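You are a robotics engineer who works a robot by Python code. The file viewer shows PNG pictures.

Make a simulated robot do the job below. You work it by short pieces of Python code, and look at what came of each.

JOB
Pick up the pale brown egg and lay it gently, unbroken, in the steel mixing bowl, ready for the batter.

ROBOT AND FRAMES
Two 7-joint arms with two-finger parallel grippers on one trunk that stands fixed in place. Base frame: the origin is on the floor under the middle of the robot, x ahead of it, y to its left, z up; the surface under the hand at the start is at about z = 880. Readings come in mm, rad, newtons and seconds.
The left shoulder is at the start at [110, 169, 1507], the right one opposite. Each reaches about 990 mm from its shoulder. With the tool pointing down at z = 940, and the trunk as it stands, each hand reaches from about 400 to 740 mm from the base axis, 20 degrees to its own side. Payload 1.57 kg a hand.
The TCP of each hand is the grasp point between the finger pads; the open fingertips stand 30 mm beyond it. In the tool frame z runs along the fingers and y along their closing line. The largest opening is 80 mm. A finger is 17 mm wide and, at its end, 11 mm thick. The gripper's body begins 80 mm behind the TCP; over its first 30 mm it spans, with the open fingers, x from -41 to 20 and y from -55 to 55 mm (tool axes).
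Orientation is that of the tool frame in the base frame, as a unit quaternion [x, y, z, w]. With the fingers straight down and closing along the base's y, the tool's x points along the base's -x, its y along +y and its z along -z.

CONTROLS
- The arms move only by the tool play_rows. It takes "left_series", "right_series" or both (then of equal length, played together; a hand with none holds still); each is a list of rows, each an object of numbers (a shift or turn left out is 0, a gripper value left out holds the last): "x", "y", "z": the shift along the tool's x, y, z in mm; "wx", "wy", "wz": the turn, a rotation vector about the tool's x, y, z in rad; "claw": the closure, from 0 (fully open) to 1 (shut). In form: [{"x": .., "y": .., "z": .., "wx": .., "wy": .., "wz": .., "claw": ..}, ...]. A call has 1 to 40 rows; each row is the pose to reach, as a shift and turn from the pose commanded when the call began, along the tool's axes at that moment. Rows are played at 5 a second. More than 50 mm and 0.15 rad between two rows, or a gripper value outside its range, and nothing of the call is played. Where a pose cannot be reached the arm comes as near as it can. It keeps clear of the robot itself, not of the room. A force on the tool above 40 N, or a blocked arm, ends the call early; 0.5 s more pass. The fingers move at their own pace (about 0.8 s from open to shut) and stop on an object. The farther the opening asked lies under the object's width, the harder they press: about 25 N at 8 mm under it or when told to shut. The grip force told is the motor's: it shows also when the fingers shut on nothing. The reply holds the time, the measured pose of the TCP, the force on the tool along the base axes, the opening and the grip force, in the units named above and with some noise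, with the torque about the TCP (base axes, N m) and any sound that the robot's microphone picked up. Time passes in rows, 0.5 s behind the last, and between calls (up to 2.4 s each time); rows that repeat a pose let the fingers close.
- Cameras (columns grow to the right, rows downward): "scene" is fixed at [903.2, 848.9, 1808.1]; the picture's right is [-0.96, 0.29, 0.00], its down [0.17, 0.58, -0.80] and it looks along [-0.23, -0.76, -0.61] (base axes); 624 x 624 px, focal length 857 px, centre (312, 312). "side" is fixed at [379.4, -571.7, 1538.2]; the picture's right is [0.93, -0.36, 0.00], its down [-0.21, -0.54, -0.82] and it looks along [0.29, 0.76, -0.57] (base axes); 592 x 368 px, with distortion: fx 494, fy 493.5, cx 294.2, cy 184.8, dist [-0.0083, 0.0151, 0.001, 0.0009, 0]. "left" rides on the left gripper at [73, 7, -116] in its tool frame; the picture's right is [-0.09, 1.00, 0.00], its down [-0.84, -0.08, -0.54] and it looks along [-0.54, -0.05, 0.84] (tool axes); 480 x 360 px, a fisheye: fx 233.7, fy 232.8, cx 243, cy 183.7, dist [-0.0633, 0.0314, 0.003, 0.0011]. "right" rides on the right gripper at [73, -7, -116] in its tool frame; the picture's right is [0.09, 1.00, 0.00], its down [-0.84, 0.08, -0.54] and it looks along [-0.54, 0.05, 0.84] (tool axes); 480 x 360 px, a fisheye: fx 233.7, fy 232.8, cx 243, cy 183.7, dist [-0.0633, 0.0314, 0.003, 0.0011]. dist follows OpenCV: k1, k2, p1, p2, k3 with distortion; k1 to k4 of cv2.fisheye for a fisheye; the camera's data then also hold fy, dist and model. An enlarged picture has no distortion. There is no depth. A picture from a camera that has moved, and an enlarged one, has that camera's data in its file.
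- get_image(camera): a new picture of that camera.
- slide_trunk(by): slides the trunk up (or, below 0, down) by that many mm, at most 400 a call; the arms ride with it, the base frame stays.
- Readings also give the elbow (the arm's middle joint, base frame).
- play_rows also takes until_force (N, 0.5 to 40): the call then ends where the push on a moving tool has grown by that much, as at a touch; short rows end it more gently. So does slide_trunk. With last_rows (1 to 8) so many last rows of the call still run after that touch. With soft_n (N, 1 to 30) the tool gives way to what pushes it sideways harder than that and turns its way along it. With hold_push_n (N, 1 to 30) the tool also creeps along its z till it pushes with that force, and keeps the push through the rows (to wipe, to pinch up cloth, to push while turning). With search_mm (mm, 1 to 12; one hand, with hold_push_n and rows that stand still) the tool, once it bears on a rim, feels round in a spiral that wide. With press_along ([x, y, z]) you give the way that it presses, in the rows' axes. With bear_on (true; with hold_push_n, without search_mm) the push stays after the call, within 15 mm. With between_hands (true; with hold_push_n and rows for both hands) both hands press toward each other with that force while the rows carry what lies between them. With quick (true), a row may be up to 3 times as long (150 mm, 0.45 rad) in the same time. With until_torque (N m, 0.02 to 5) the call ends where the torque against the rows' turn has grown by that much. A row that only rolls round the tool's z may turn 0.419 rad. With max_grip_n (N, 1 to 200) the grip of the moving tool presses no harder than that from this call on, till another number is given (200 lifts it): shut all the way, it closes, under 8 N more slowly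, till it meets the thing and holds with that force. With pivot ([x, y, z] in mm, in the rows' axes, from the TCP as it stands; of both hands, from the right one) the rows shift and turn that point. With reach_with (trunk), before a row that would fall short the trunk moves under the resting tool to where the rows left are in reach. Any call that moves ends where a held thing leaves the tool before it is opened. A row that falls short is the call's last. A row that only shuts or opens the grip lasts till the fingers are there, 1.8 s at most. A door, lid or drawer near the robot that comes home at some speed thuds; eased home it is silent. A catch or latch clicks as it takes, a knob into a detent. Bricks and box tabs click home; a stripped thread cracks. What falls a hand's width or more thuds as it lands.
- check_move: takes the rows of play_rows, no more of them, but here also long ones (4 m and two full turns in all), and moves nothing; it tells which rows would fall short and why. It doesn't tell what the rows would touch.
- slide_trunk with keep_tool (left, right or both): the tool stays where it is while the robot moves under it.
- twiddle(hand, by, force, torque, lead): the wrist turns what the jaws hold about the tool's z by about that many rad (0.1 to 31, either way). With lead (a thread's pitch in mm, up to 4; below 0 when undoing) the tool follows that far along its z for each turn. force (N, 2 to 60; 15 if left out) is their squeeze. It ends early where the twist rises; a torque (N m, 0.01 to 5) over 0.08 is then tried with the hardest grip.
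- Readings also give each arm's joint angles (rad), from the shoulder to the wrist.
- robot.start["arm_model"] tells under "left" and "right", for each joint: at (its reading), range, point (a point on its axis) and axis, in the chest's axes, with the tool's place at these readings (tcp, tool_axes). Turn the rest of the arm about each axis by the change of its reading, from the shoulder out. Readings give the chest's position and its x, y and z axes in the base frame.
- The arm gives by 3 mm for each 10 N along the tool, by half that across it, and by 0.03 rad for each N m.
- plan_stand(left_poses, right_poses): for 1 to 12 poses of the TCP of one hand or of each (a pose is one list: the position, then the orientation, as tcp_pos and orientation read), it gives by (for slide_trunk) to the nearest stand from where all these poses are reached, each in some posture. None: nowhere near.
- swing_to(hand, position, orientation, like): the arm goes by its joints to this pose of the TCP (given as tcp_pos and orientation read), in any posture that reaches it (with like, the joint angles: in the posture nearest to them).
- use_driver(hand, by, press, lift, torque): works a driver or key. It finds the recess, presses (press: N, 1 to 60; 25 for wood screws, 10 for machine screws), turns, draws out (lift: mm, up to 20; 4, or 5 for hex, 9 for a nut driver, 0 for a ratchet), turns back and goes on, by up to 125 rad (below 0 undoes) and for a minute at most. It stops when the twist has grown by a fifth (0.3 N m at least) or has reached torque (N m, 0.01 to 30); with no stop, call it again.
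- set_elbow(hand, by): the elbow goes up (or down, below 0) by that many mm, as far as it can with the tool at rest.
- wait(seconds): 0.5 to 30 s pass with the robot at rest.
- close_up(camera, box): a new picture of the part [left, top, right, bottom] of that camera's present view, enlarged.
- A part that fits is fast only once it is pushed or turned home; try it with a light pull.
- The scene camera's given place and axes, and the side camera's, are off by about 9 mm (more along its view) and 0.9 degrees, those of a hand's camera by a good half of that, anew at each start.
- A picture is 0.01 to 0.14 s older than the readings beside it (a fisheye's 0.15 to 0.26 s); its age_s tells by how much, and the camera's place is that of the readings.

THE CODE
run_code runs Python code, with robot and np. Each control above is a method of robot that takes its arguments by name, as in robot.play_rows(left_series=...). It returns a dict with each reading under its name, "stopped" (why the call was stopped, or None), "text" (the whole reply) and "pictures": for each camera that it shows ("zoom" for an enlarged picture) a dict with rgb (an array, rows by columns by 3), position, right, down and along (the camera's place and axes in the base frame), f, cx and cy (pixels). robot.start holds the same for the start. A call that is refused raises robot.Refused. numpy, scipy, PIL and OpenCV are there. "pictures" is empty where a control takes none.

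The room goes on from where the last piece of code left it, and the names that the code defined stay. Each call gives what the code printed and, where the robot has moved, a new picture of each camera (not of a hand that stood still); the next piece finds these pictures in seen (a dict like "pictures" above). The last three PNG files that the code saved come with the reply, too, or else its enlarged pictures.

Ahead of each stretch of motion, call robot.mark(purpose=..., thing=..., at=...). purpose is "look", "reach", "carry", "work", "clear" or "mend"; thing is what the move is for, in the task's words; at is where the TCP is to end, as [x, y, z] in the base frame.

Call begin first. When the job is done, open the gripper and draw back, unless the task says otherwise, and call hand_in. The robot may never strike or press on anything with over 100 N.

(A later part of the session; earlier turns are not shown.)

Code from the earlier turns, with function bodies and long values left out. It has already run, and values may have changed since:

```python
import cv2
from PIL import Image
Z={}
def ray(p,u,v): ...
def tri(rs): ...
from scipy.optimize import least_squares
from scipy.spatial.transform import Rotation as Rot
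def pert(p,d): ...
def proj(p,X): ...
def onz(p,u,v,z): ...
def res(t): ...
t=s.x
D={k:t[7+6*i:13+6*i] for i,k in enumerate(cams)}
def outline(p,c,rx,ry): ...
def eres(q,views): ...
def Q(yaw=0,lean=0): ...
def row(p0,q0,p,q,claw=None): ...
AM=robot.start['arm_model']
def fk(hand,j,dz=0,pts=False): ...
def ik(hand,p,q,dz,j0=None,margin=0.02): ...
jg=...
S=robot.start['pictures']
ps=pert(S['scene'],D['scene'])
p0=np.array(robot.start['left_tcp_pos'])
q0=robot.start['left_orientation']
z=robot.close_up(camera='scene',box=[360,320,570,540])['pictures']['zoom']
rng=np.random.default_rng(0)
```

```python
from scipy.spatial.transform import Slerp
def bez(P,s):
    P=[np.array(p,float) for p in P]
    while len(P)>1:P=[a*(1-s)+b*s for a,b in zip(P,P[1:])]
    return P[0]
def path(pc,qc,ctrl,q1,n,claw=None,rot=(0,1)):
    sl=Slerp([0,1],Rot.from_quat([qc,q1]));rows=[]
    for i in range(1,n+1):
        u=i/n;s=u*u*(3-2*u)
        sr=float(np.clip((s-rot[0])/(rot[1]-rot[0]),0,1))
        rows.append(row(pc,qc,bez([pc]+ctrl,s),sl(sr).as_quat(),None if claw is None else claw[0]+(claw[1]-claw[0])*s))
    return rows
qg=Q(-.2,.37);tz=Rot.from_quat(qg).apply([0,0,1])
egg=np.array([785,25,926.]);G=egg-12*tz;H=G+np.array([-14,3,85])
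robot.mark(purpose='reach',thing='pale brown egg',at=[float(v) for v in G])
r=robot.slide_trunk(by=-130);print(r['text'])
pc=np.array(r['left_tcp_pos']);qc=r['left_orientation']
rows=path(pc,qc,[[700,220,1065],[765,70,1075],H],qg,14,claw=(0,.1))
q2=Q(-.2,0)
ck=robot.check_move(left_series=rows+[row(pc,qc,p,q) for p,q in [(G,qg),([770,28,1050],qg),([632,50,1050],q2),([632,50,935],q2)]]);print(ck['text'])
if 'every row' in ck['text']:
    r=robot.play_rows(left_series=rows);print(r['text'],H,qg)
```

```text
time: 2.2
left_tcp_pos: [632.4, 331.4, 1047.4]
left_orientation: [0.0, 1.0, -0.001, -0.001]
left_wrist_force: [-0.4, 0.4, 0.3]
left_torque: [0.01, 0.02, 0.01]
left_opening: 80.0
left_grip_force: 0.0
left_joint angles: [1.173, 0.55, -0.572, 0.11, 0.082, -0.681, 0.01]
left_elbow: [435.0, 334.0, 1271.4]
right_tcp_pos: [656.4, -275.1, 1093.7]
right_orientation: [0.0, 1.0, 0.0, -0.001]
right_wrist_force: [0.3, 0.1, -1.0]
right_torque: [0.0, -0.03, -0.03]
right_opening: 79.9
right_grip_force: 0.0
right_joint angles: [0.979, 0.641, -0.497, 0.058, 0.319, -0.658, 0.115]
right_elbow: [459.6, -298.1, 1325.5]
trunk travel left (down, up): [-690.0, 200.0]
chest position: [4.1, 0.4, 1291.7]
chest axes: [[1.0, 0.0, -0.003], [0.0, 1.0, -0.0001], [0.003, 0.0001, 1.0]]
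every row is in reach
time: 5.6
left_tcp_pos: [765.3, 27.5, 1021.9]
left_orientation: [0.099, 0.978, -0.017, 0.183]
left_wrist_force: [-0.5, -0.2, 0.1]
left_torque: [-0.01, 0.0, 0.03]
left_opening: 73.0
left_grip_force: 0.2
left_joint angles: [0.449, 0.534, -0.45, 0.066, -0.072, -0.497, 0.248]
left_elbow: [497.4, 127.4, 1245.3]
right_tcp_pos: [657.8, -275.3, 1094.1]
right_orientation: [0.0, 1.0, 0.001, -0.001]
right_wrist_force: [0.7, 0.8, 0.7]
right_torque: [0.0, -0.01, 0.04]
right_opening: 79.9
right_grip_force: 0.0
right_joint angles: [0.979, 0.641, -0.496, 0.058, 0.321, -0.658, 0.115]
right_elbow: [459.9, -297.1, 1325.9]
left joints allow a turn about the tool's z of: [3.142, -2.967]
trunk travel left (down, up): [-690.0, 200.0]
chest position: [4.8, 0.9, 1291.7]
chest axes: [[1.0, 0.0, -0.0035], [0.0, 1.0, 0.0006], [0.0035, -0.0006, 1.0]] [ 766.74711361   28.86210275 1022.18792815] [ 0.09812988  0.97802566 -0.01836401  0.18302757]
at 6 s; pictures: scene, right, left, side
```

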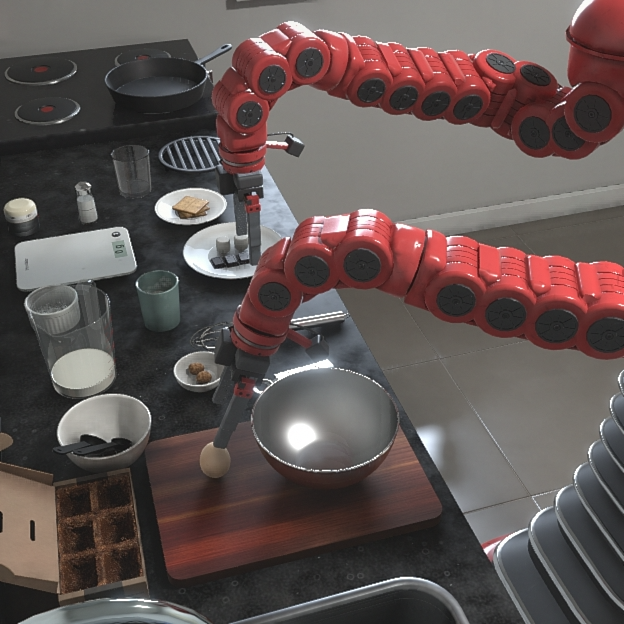

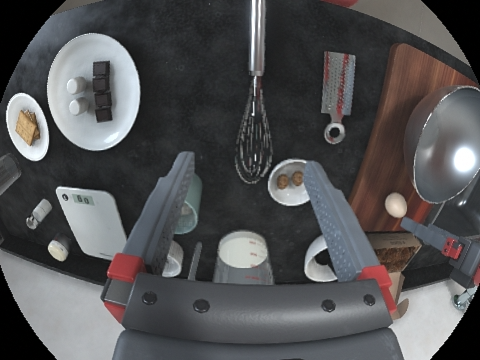

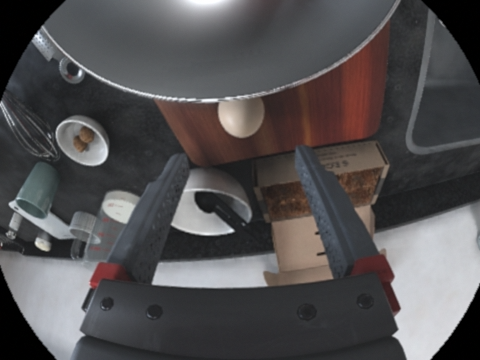

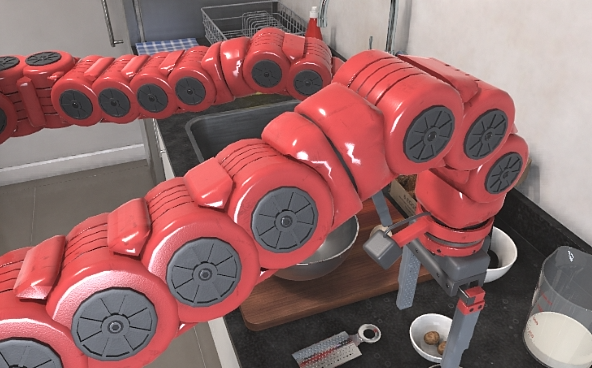

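```python
r1=r
C={}
C['left']=robot.close_up(camera='left',box=[150,60,330,195])['pictures']['zoom']
C['right']=robot.close_up(camera='right',box=[370,175,450,255])['pictures']['zoom']
C['scene']=robot.close_up(camera='scene',box=[170,370,290,490])['pictures']['zoom']
def pert_hand(p,k):
    # carry mount correction with the camera
    A0=np.stack([Z[k][a] for a in ['right','down','along']],1);A=np.stack([p[a] for a in ['right','down','along']],1)
    M=A@A0.T;return pert(p,np.r_[M@D[k][:3],M@D[k][3:]])
def overlay(p,k,r,eggc):
    pp=pert_hand(p,k);im=p['rgb'].copy()
    R=Rot.from_quat(r['left_orientation']);T=np.array(r['left_tcp_pos']);h=r['left_opening']/2
    def dots(X,c,s=2):
        for u,v in proj(pp,X):
            if abs(u)<3000 and abs(v)<3000:cv2.circle(im,(int(u),int(v)),s,c,-1)
    dots(T+R.apply([[x,sg*y,30] for x in(-8.5,8.5) for y in (h,h+11) for sg in(-1,1)]),(0,255,0))
    dots([eggc],(255,0,0),3)
    a=np.linspace(0,6.283,120);dots(t[:3]+t[3]*np.c_[np.cos(a),np.sin(a),0*a],(255,255,0),1)
    a=a[::5];dots(eggc+21.3*np.c_[np.cos(a),np.sin(a),0*a],(255,0,0),1)
    Image.fromarray(im).save(f'o_{k}.png')
for k in C:overlay(C[k],k,r1,t[4:7])
```

```text
at 6 s; pictures: o_left.png, o_right.png, o_scene.png
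```

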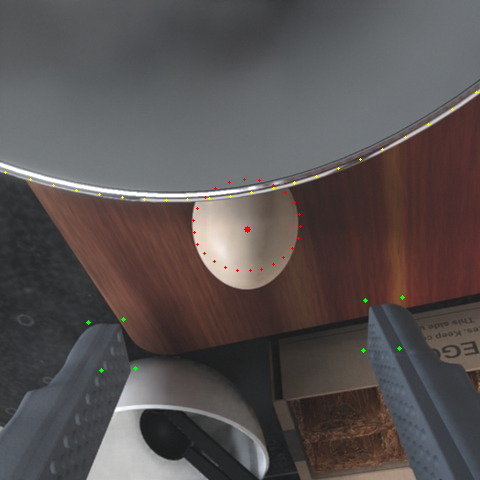

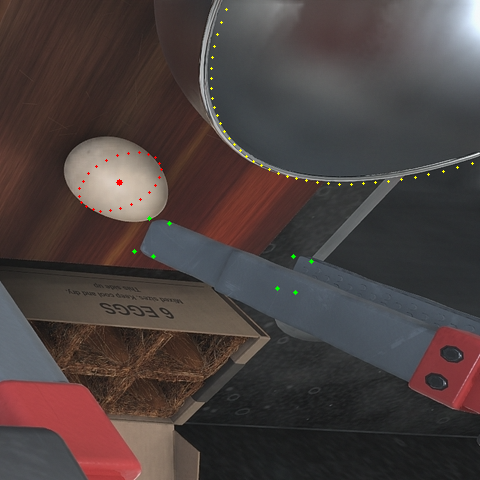

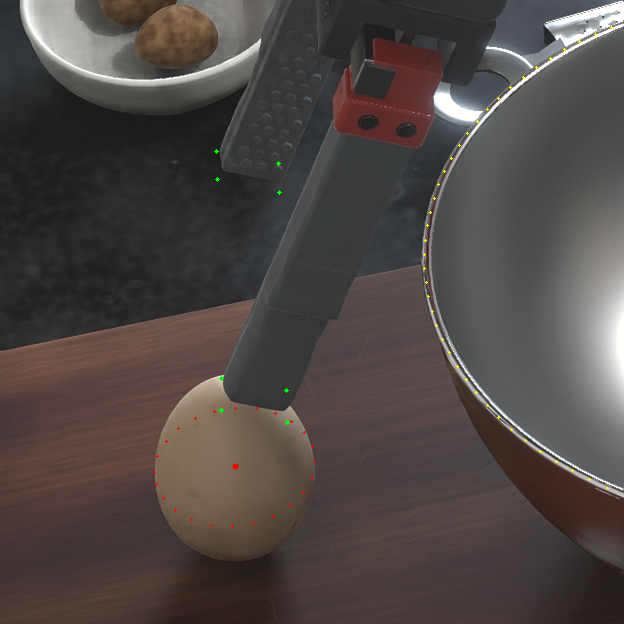

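```python
egg=np.array([785.5,24.5,925.5]);G=egg-12*tz
pc=np.array(r1['left_tcp_pos'])*.6+H*.4
rows=path(pc,qg,[G+[-2,0,35],G],qg,9)
ck=robot.check_move(left_series=rows);print(ck['text'])
robot.mark(purpose='reach',thing='pale brown egg',at=[float(v) for v in G])
if 'every row' in ck['text']:
    r=robot.play_rows(left_series=rows);print(r['text'],G)
    C['left']=robot.close_up(camera='left',box=[150,110,330,245])['pictures']['zoom']
    C['right']=robot.close_up(camera='right',box=[370,165,450,245])['pictures']['zoom']
    C['scene']=robot.close_up(camera='scene',box=[170,390,290,510])['pictures']['zoom']
    for k in C:overlay(C[k],k,r,t[4:7])
```

```text
every row is in reach
time: 8.8
left_tcp_pos: [780.8, 25.9, 936.2]
left_orientation: [0.099, 0.978, -0.017, 0.183]
left_wrist_force: [-0.3, 0.1, 0.2]
left_torque: [-0.01, 0.02, -0.04]
left_opening: 73.0
left_grip_force: 0.0
left_joint angles: [0.295, 0.518, -0.347, 0.0, -0.093, -0.398, 0.216]
left_elbow: [509.3, 115.8, 1206.5]
right_tcp_pos: [657.6, -275.2, 1094.1]
right_orientation: [0.0, 1.0, 0.001, -0.001]
right_wrist_force: [-0.1, 0.0, -0.8]
right_torque: [-0.01, 0.03, 0.0]
right_opening: 79.9
right_grip_force: 0.0
right_joint angles: [0.979, 0.641, -0.497, 0.058, 0.321, -0.658, 0.115]
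right_elbow: [459.5, -297.3, 1328.7]
left joints allow a turn about the tool's z of: [3.142, -2.967]
trunk travel left (down, up): [-690.0, 200.0]
chest position: [4.8, 1.0, 1291.7]
chest axes: [[1.0, 0.0, -0.0035], [0.0, 1.0, 0.0005], [0.0035, -0.0005, 1.0]] [781.24711361  25.36210275 936.68792815]
at 9 s; pictures: scene, left, side, o_left.png, o_right.png, o_scene.png
```

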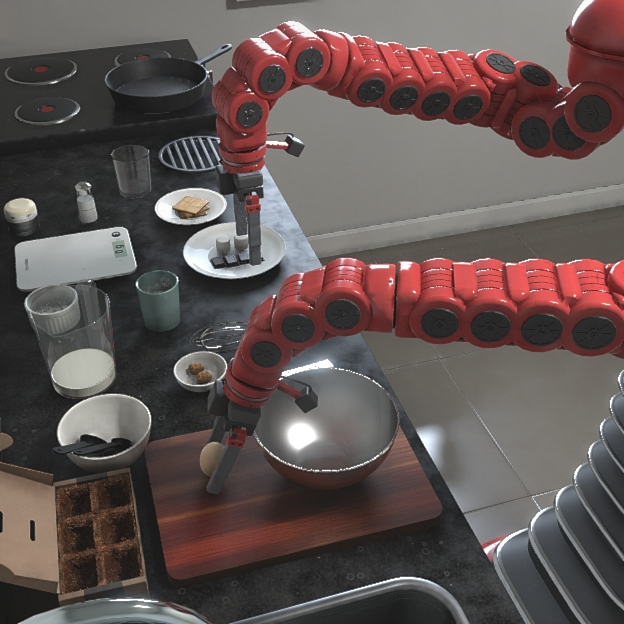

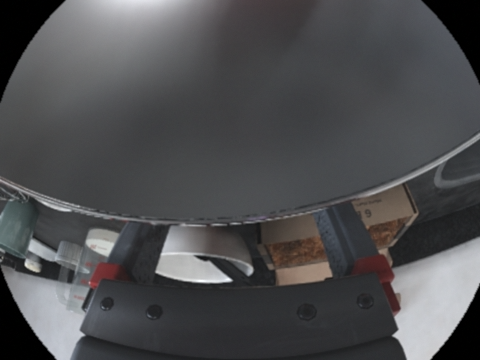

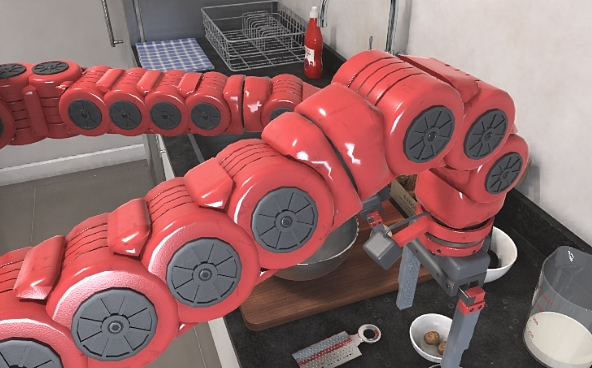

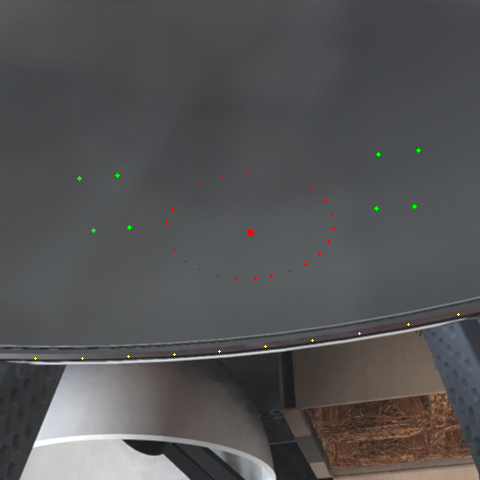

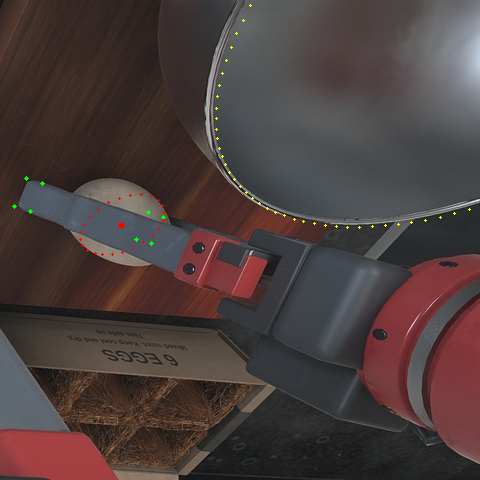

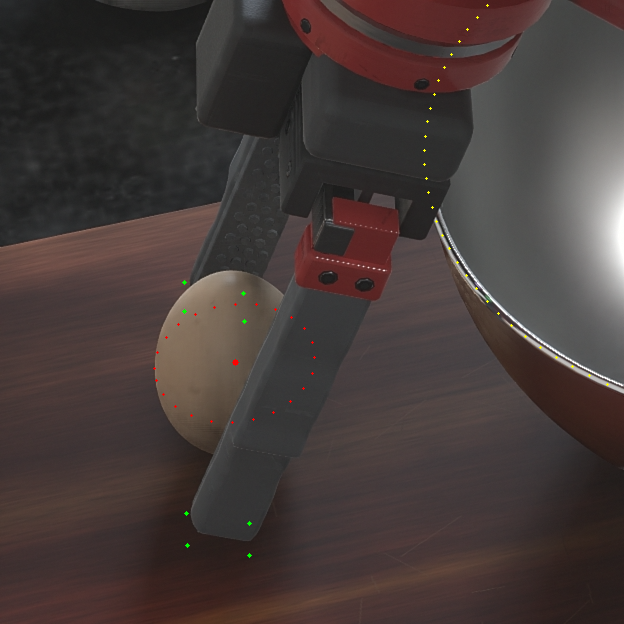

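```python
def brief(r):
    print('\n'.join(l for l in r['text'].split('\n') if not l.startswith(('right_','chest','trunk'))))
r=robot.play_rows(left_series=[{'claw':1.0}],max_grip_n=6);brief(r)
C['scene']=robot.close_up(camera='scene',box=[170,390,290,510])['pictures']['zoom']
C['right']=robot.close_up(camera='right',box=[370,165,450,245])['pictures']['zoom']
for k in ['scene','right']:overlay(C[k],k,r,t[4:7])
```

```text
time: 11.4
left_tcp_pos: [779.4, 25.3, 937.7]
left_orientation: [0.099, 0.978, -0.015, 0.183]
left_wrist_force: [0.3, 0.2, 0.1]
left_mean force: [0.0, -0.14, -0.05]
left_torque: [-0.02, 0.01, 0.0]
left_opening: 41.9
left_grip_force: 6.9
left_joint angles: [0.297, 0.518, -0.351, 0.0, -0.096, -0.398, 0.222]
left_elbow: [509.9, 114.9, 1207.0]
left joints allow a turn about the tool's z of: [3.142, -2.967]
at 11 s; pictures: scene, left, side, o_scene.png, o_right.png
```

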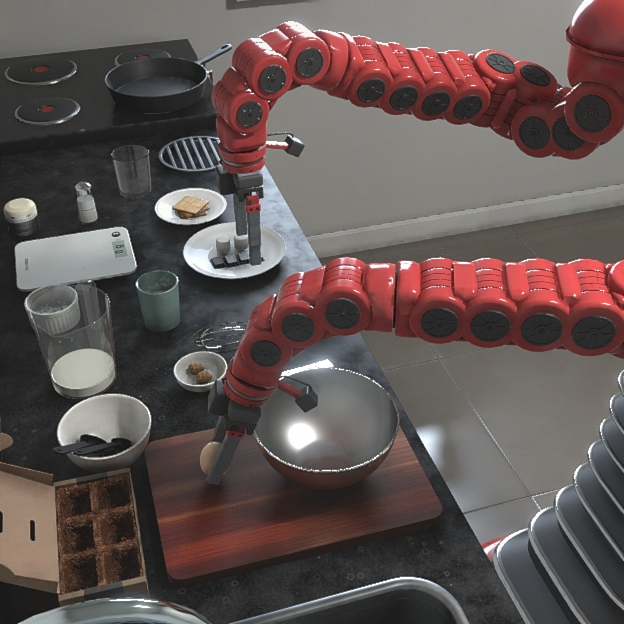

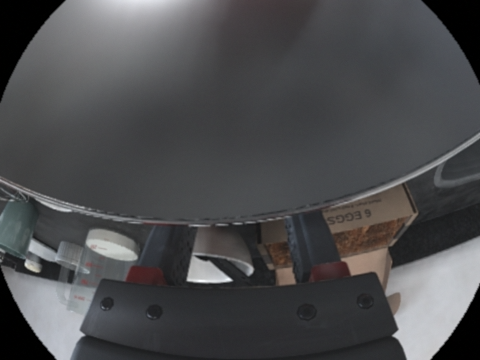

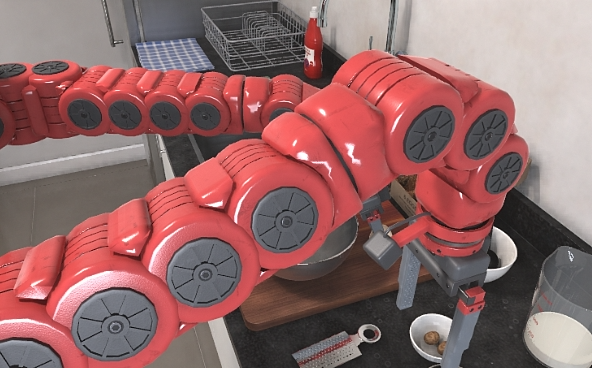

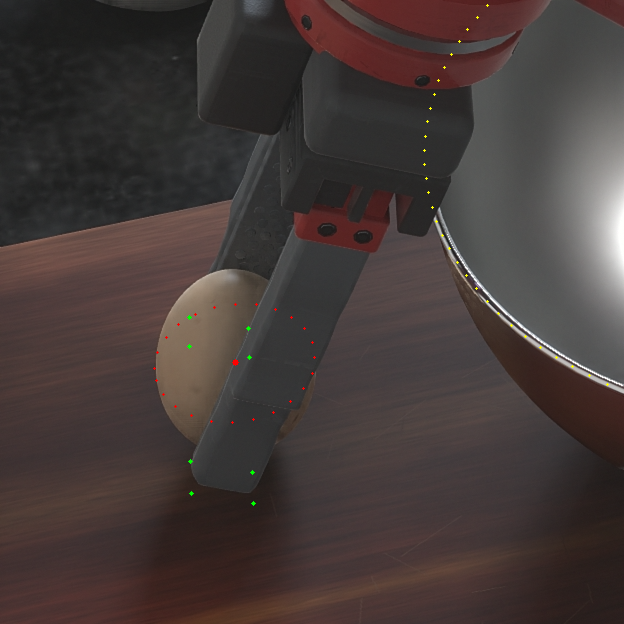

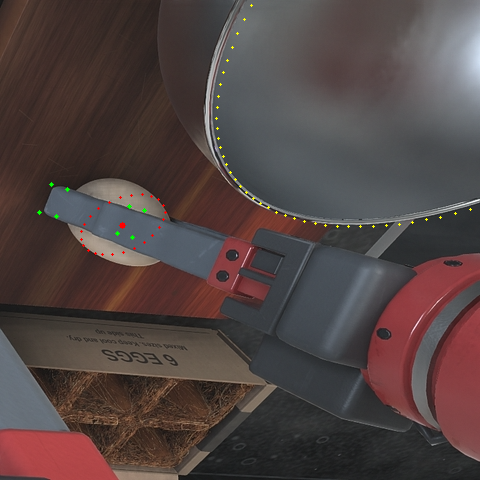

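```python
pc=np.array([780.3,25.5,937.0])
def clearance(pc,qc,rows):
    R0=Rot.from_quat(qc);out=[]
    for w in rows:
        p=pc+R0.apply([w['x'],w['y'],w['z']]);R=R0*Rot.from_rotvec([w['wx'],w['wy'],w['wz']])
        def dr(X):
            X=np.atleast_2d(X);return np.hypot(np.linalg.norm(X[:,:2]-t[:2],axis=1)-t[3],X[:,2]-t[2]).min()
        out.append(np.r_[p,dr(p+R.apply([0,0,10]))-29,dr(p+R.apply([73,7,-116]))-20,dr(p+R.apply([[x,y,z] for x in(-10,10) for y in(-35,35) for z in range(-80,31,10)]+[[20,y,-80] for y in(-55,0,55)]))])
    return np.array(out)
P1=np.array([631,50,958.])
ctrl=[[786,25,1040],[770,28,1110],[640,49,1100],[631,50,1020],P1]
for l2 in [0,.1,.2]:
    q2=Q(-.2,l2)
    rows=path(pc,qg,ctrl,q2,24,rot=(.2,.75))
    print(l2,robot.check_move(left_series=rows+[row(pc,qg,[631,50,930],q2),row(pc,qg,[640,60,1070],Q(-.2,0))])['text'])
    if l2==0:print(clearance(pc,qg,rows).round(0))
```

```text
0 left hand would fall short: row 21 (row 21: joint 3, 6 at its end (1 is at the shoulder); short by 7.0 mm and 0.0 rad; another posture of the arm reaches the last pose; with reach_with the robot looks for a place from which the rows are in reach)
[[ 780.   25.  940.   50.   47.   18.]
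 [ 781.   25.  947.   45.   51.   25.]
 [ 781.   25.  958.   38.   57.   29.]
 [ 781.   26.  973.   30.   68.   34.]
 [ 780.   26.  990.   24.   82.   39.]
 [ 777.   26. 1008.   21.   98.   42.]
 [ 772.   27. 1025.   23.  116.   44.]
 [ 764.   29. 1041.   27.  136.   41.]
 [ 753.   31. 1055.   32.  155.   42.]
 [ 739.   33. 1065.   38.  171.   45.]
 [ 723.   35. 1071.   43.  180.   50.]
 [ 706.   38. 1072.   48.  181.   55.]
 [ 689.   41. 1068.   52.  177.   55.]
 [ 674.   43. 1061.   56.  170.   55.]
 [ 660.   45. 1050.   59.  160.   57.]
 [ 650.   47. 1037.   62.  149.   59.]
 [ 642.   48. 1022.   65.  133.   60.]
 [ 636.   49. 1008.   68.  118.   62.]
 [ 633.   50.  994.   70.  104.   63.]
 [ 632.   50.  982.   71.   91.   63.]
 [ 631.   50.  972.   73.   82.   62.]
 [ 631.   50.  964.   75.   74.   63.]
 [ 631.   50.  960.   77.   70.   62.]
 [ 631.   50.  958.   77.   68.   62.]]
0.1 left hand would fall short: row 16, 17, 18, 19, 20, 21, 22, 23, 24, 25, 26 (row 16: joint 3, 6 at its end (1 is at the shoulder); short by 6.0 mm and 0.0 rad; another posture of the arm reaches the last pose; with reach_with the robot looks for a place from which the rows are in reach)
0.2 left hand would fall short: row 14, 15, 16, 17, 18, 19, 20, 21, 22, 23, 24, 25, 26 (row 14: joint 3, 6 at its end (1 is at the shoulder); short by 6.0 mm and 0.0 rad; another posture of the arm reaches the last pose; with reach_with the robot looks for a place from which the rows are in reach)
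at 11 s; pictures: scene, side
```

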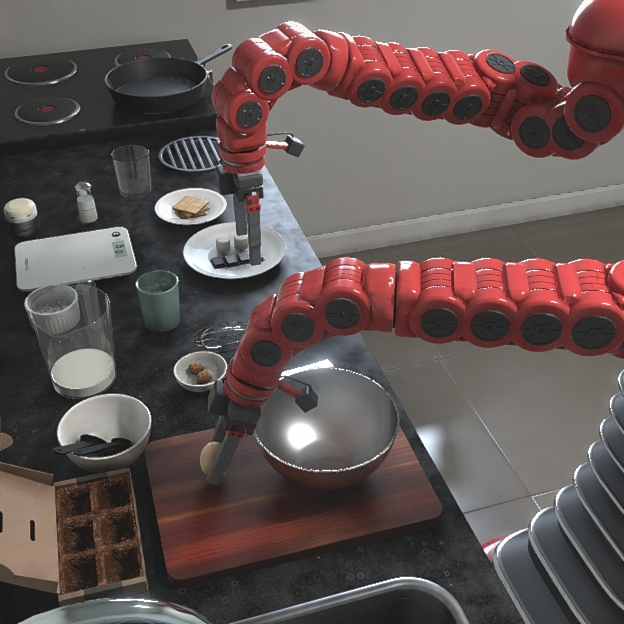

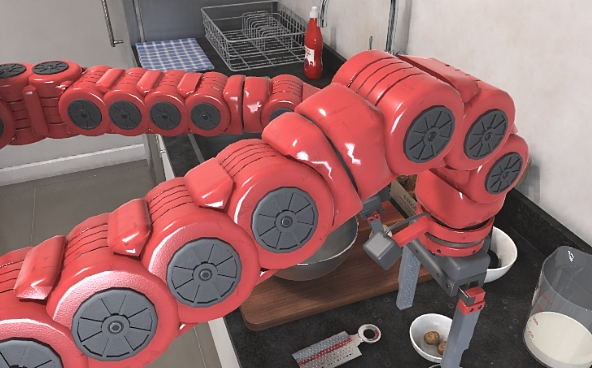

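```python
P1=np.array([635,50,958.])
ctrl=[[787,25,1045],[772,28,1105],[645,49,1095],[636,50,1020],P1]
ok=None
for l2 in [-.1,-.15,-.06]:
    q2=Q(-.2,l2)
    rows=path(pc,qg,ctrl,q2,24,rot=(.2,.78))
    tx=robot.check_move(left_series=rows+[row(pc,qg,[635,50,928],q2),row(pc,qg,[640,55,1070],q2)])['text'];print(l2,tx)
    if 'every row' in tx: ok=l2;break
if ok is not None:
    cl=clearance(pc,qg,rows)[:,3:].min(0);print(cl)
    if cl.min()>15:
        robot.mark(purpose='carry',thing='pale brown egg',at=[635,50,937])
        r=robot.play_rows(left_series=rows);brief(r)
        C['left']=robot.close_up(camera='left',box=[140,60,340,230])['pictures']['zoom']
        C['scene']=robot.close_up(camera='scene',box=[240,340,410,510])['pictures']['zoom']
        ec=np.array(r['left_tcp_pos'])+Rot.from_quat(r['left_orientation']).apply([-1,0,10])
        for k in ['left','scene']:overlay(C[k],k,r,ec)
```

```text
-0.1 every row is in reach
[22.30354308 47.08855738 17.94079599]
time: 16.5
left_tcp_pos: [635.0, 50.6, 960.1]
left_orientation: [0.099, 0.994, 0.006, -0.05]
left_wrist_force: [-0.4, 0.4, -1.7]
left_torque: [-0.01, 0.01, -0.02]
left_opening: 42.1
left_grip_force: 6.8
left_joint angles: [0.583, 0.564, -0.539, 0.003, 0.134, -0.579, 0.305]
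left_elbow: [486.2, 140.9, 1246.1]
left joints allow a turn about the tool's z of: [3.142, -2.793]
at 17 s; pictures: scene, left, side, o_left.png, o_scene.png
```

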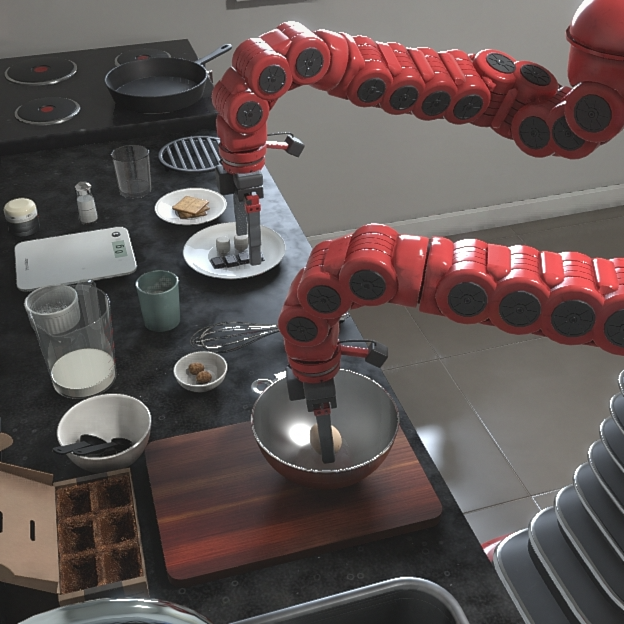

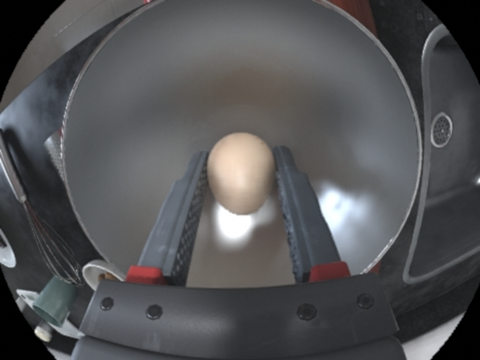

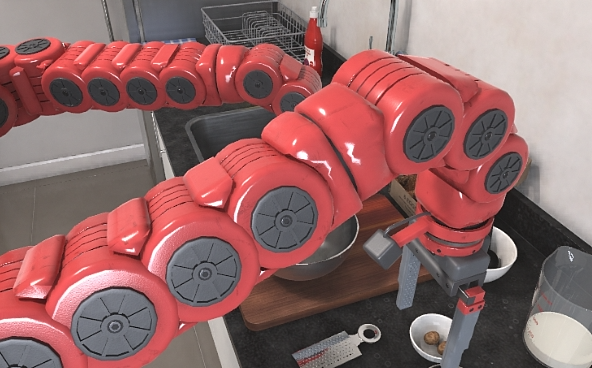

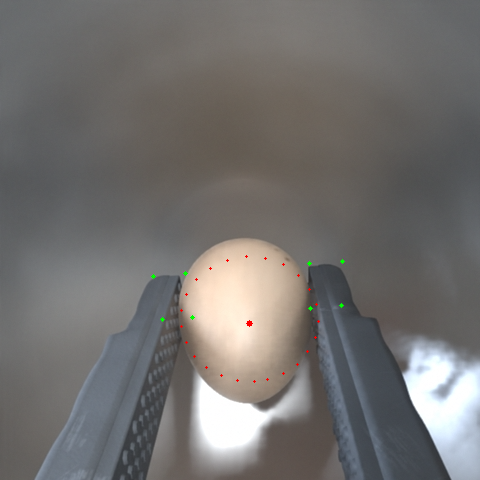

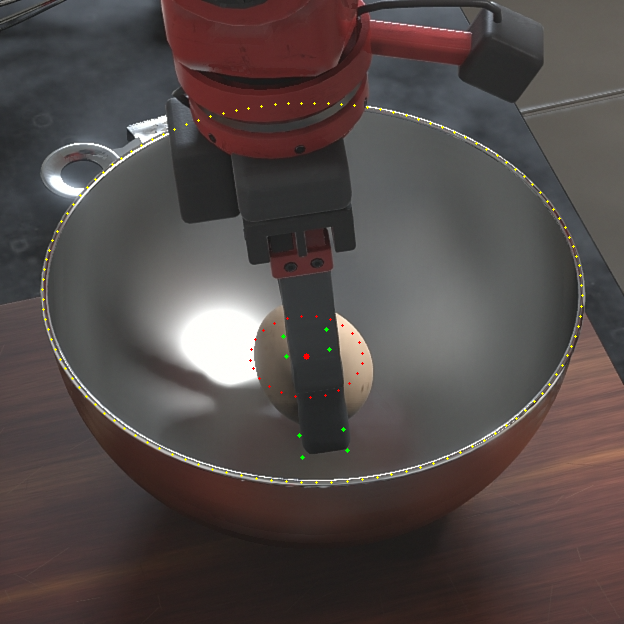

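```python
pc=np.array([635,50.3,959.5])
ds=[3,6,9,11.5,13.5,15]+list(np.arange(15.8,32,.8))
rows=[row(pc,q2,pc-[0,0,d],q2) for d in ds]
robot.mark(purpose='carry',thing='pale brown egg',at=[635,50,938])
r=robot.play_rows(left_series=rows,until_force=1.8);brief(r);print(r['stopped'])
C['left']=robot.close_up(camera='left',box=[140,60,340,230])['pictures']['zoom']
C['scene']=robot.close_up(camera='scene',box=[240,340,410,510])['pictures']['zoom']
ec=np.array(r['left_tcp_pos'])+Rot.from_quat(r['left_orientation']).apply([-1,0,10])
for k in ['left','scene']:overlay(C[k],k,r,ec)
```

```text
time: 19.1
left_tcp_pos: [633.8, 50.0, 941.7]
left_orientation: [0.099, 0.994, 0.007, -0.051]
left_wrist_force: [0.7, -0.5, 0.2]
left_torque: [-0.04, 0.02, 0.0]
left_opening: 42.1
left_grip_force: 8.0
left_joint angles: [0.562, 0.56, -0.529, -0.01, 0.12, -0.559, 0.298]
left_elbow: [489.4, 136.6, 1239.2]
left joints allow a turn about the tool's z of: [3.142, -2.793]
stopped in row 10 (left hand): the force on the tool changed by as much as was asked; the commanded pose now lies on the row's line, as far along as the tool got
stopped in row 10 (left hand): the force on the tool changed by as much as was asked; the commanded pose now lies on the row's line, as far along as the tool got
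at 19 s; pictures: scene, left, side, o_left.png, o_scene.png
```

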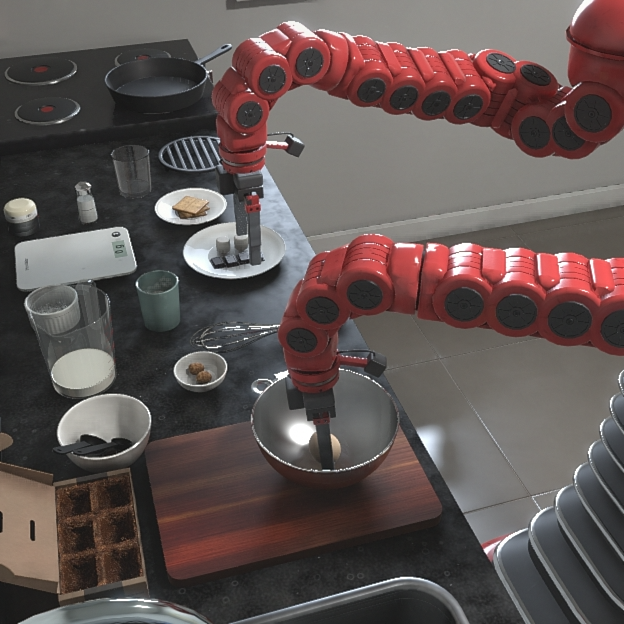

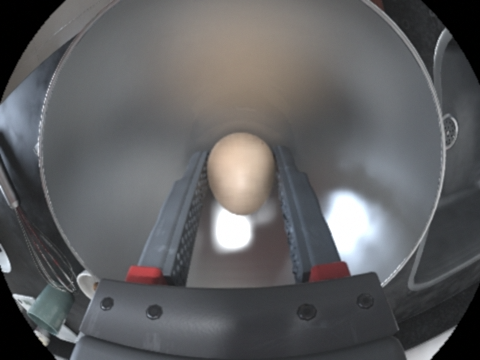

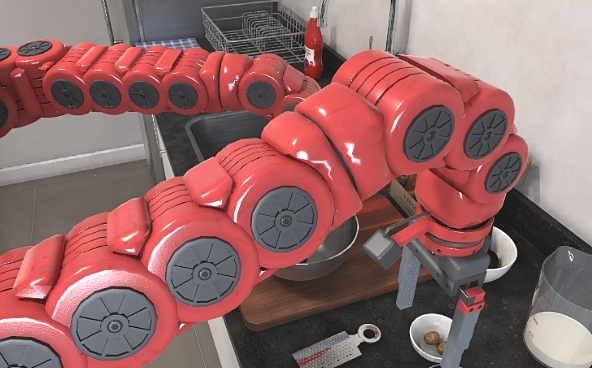

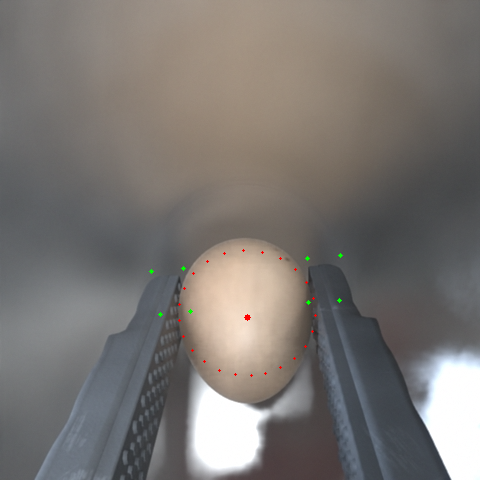

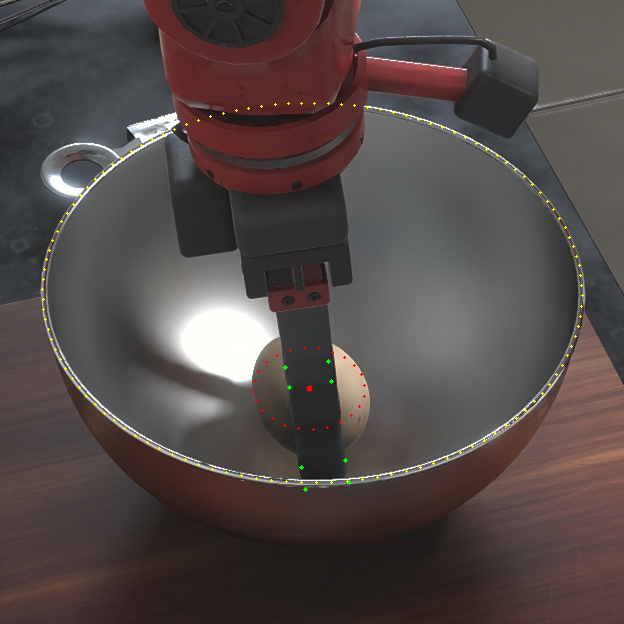

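```python
g=robot.get_image(camera='left');print(g.keys())
r=robot.wait(seconds=0.6);brief(r)
```

```text
dict_keys(['stopped', 'text', 'taken', 'pictures'])
time: 19.6
left_tcp_pos: [633.9, 50.2, 941.7]
left_orientation: [0.099, 0.994, 0.006, -0.05]
left_wrist_force: [-0.5, 0.2, 0.5]
left_mean force: [-0.13, -0.51, 0.52]
left_torque: [0.0, 0.0, 0.01]
left_opening: 42.1
left_grip_force: 7.7
left_joint angles: [0.562, 0.56, -0.529, -0.01, 0.12, -0.559, 0.298]
left_elbow: [489.4, 136.6, 1239.2]
at 20 s; pictures: scene, side
```

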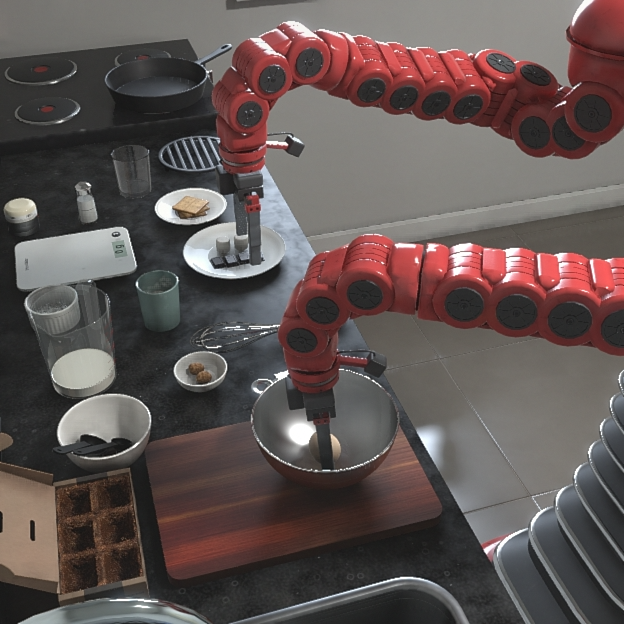

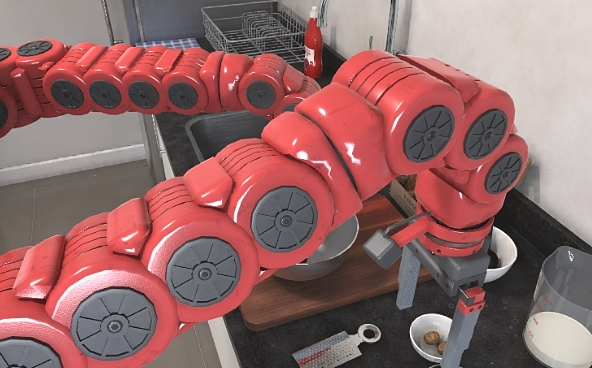

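```python
pc=np.array([634.2,50.2,941.7]);E=[655,75,1110]
rows=[{'claw':c} for c in (.43,.38,.32,.26,.2,.2)]+path(pc,q2,[[637,50,1010],[640,52,1070],E],q2,14,claw=(.2,.2))
for i,w in enumerate(rows[12:]):w['claw']=max(0.,.2-.05*(i+1))
tx=robot.check_move(left_series=rows)['text'];print(tx)
if 'every row' in tx:
    robot.mark(purpose='clear',thing='pale brown egg',at=E)
    r=robot.play_rows(left_series=rows);brief(r)
    for k,b in [('left',[150,40,310,190]),('scene',[240,340,410,510])]:
        C[k]=robot.close_up(camera=k,box=b)['pictures']['zoom'];Image.fromarray(C[k]['rgb']).save(f'f_{k}.png')
```

```text
every row is in reach
time: 24.1
left_tcp_pos: [654.2, 74.6, 1110.0]
left_orientation: [0.099, 0.994, 0.007, -0.051]
left_wrist_force: [-0.3, 0.8, -0.2]
left_torque: [0.0, 0.0, -0.02]
left_opening: 80.0
left_grip_force: 0.1
left_joint angles: [0.414, 0.649, -0.372, 0.038, 0.297, -0.698, 0.22]
left_elbow: [496.7, 149.9, 1343.7]
left joints allow a turn about the tool's z of: [3.142, -2.793]
at 24 s; pictures: scene, left, side, f_left.png, f_scene.png
```

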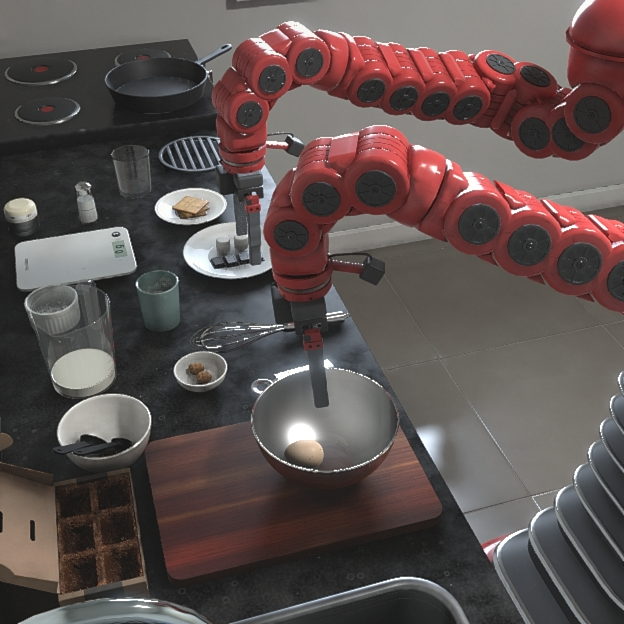

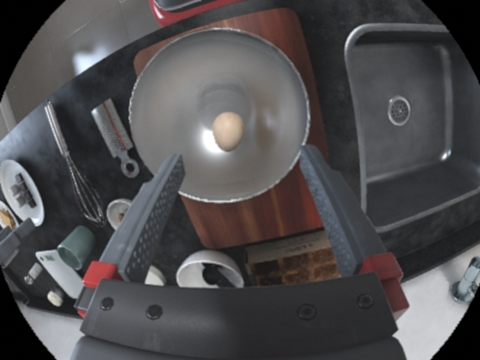

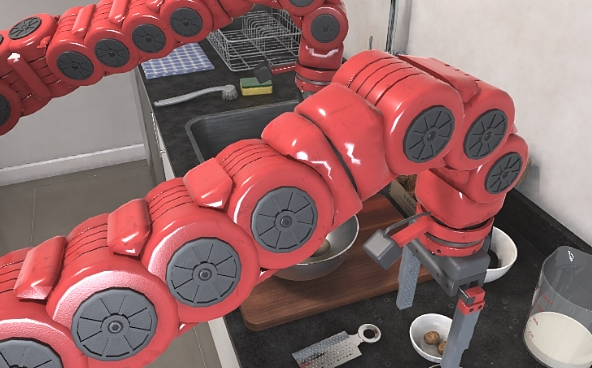

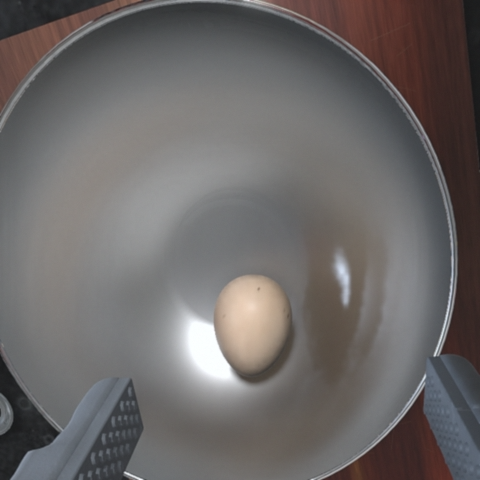

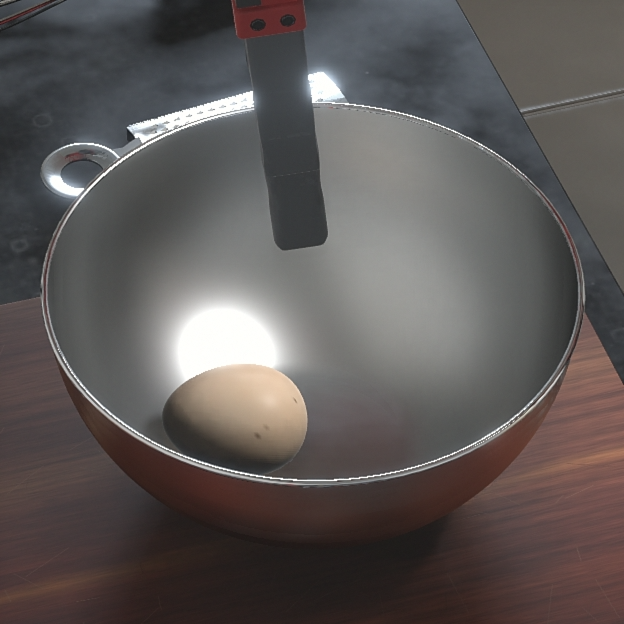

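```python
for k,b in [('left',[150,40,310,190]),('scene',[270,410,360,500]),('side',[290,205,380,285])]:
    g=robot.close_up(camera=k,box=b);print(g['text'][:120]);Image.fromarray(g['pictures']['zoom']['rgb']).save(f'g_{k}.png')
```

```text
2.39 times; it has an f, cx and cy of its own
6.93 times; it has an f, cx and cy of its own
4.66 times; it has an f, cx and cy of its own
at 25 s; pictures: g_left.png, g_scene.png, g_side.png
```

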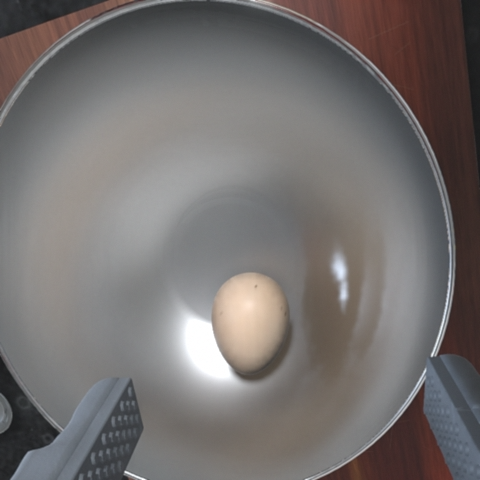

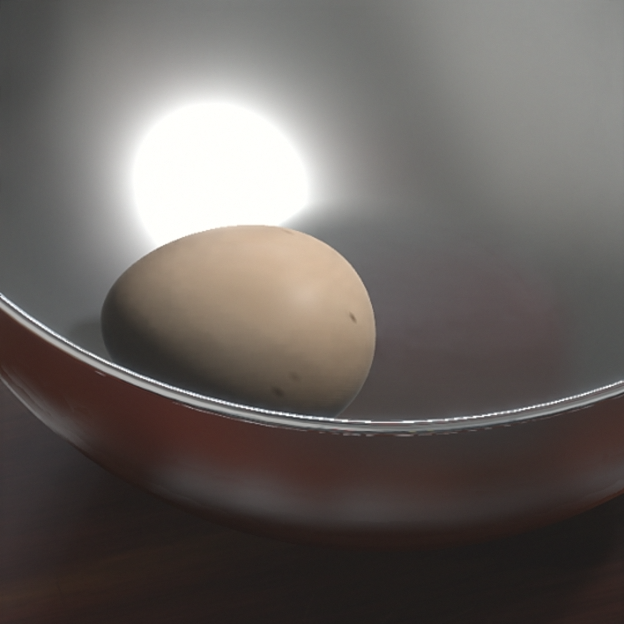

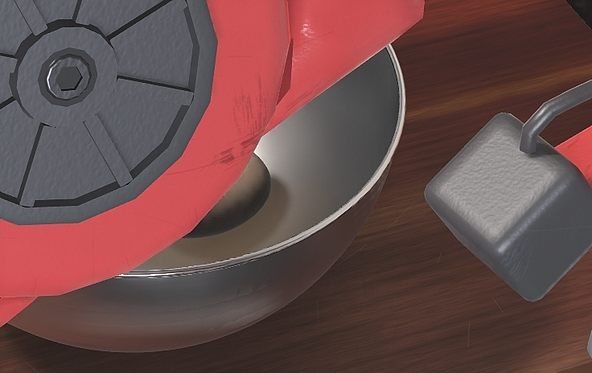

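Request:
hand_in()

```text
Handed in.
```

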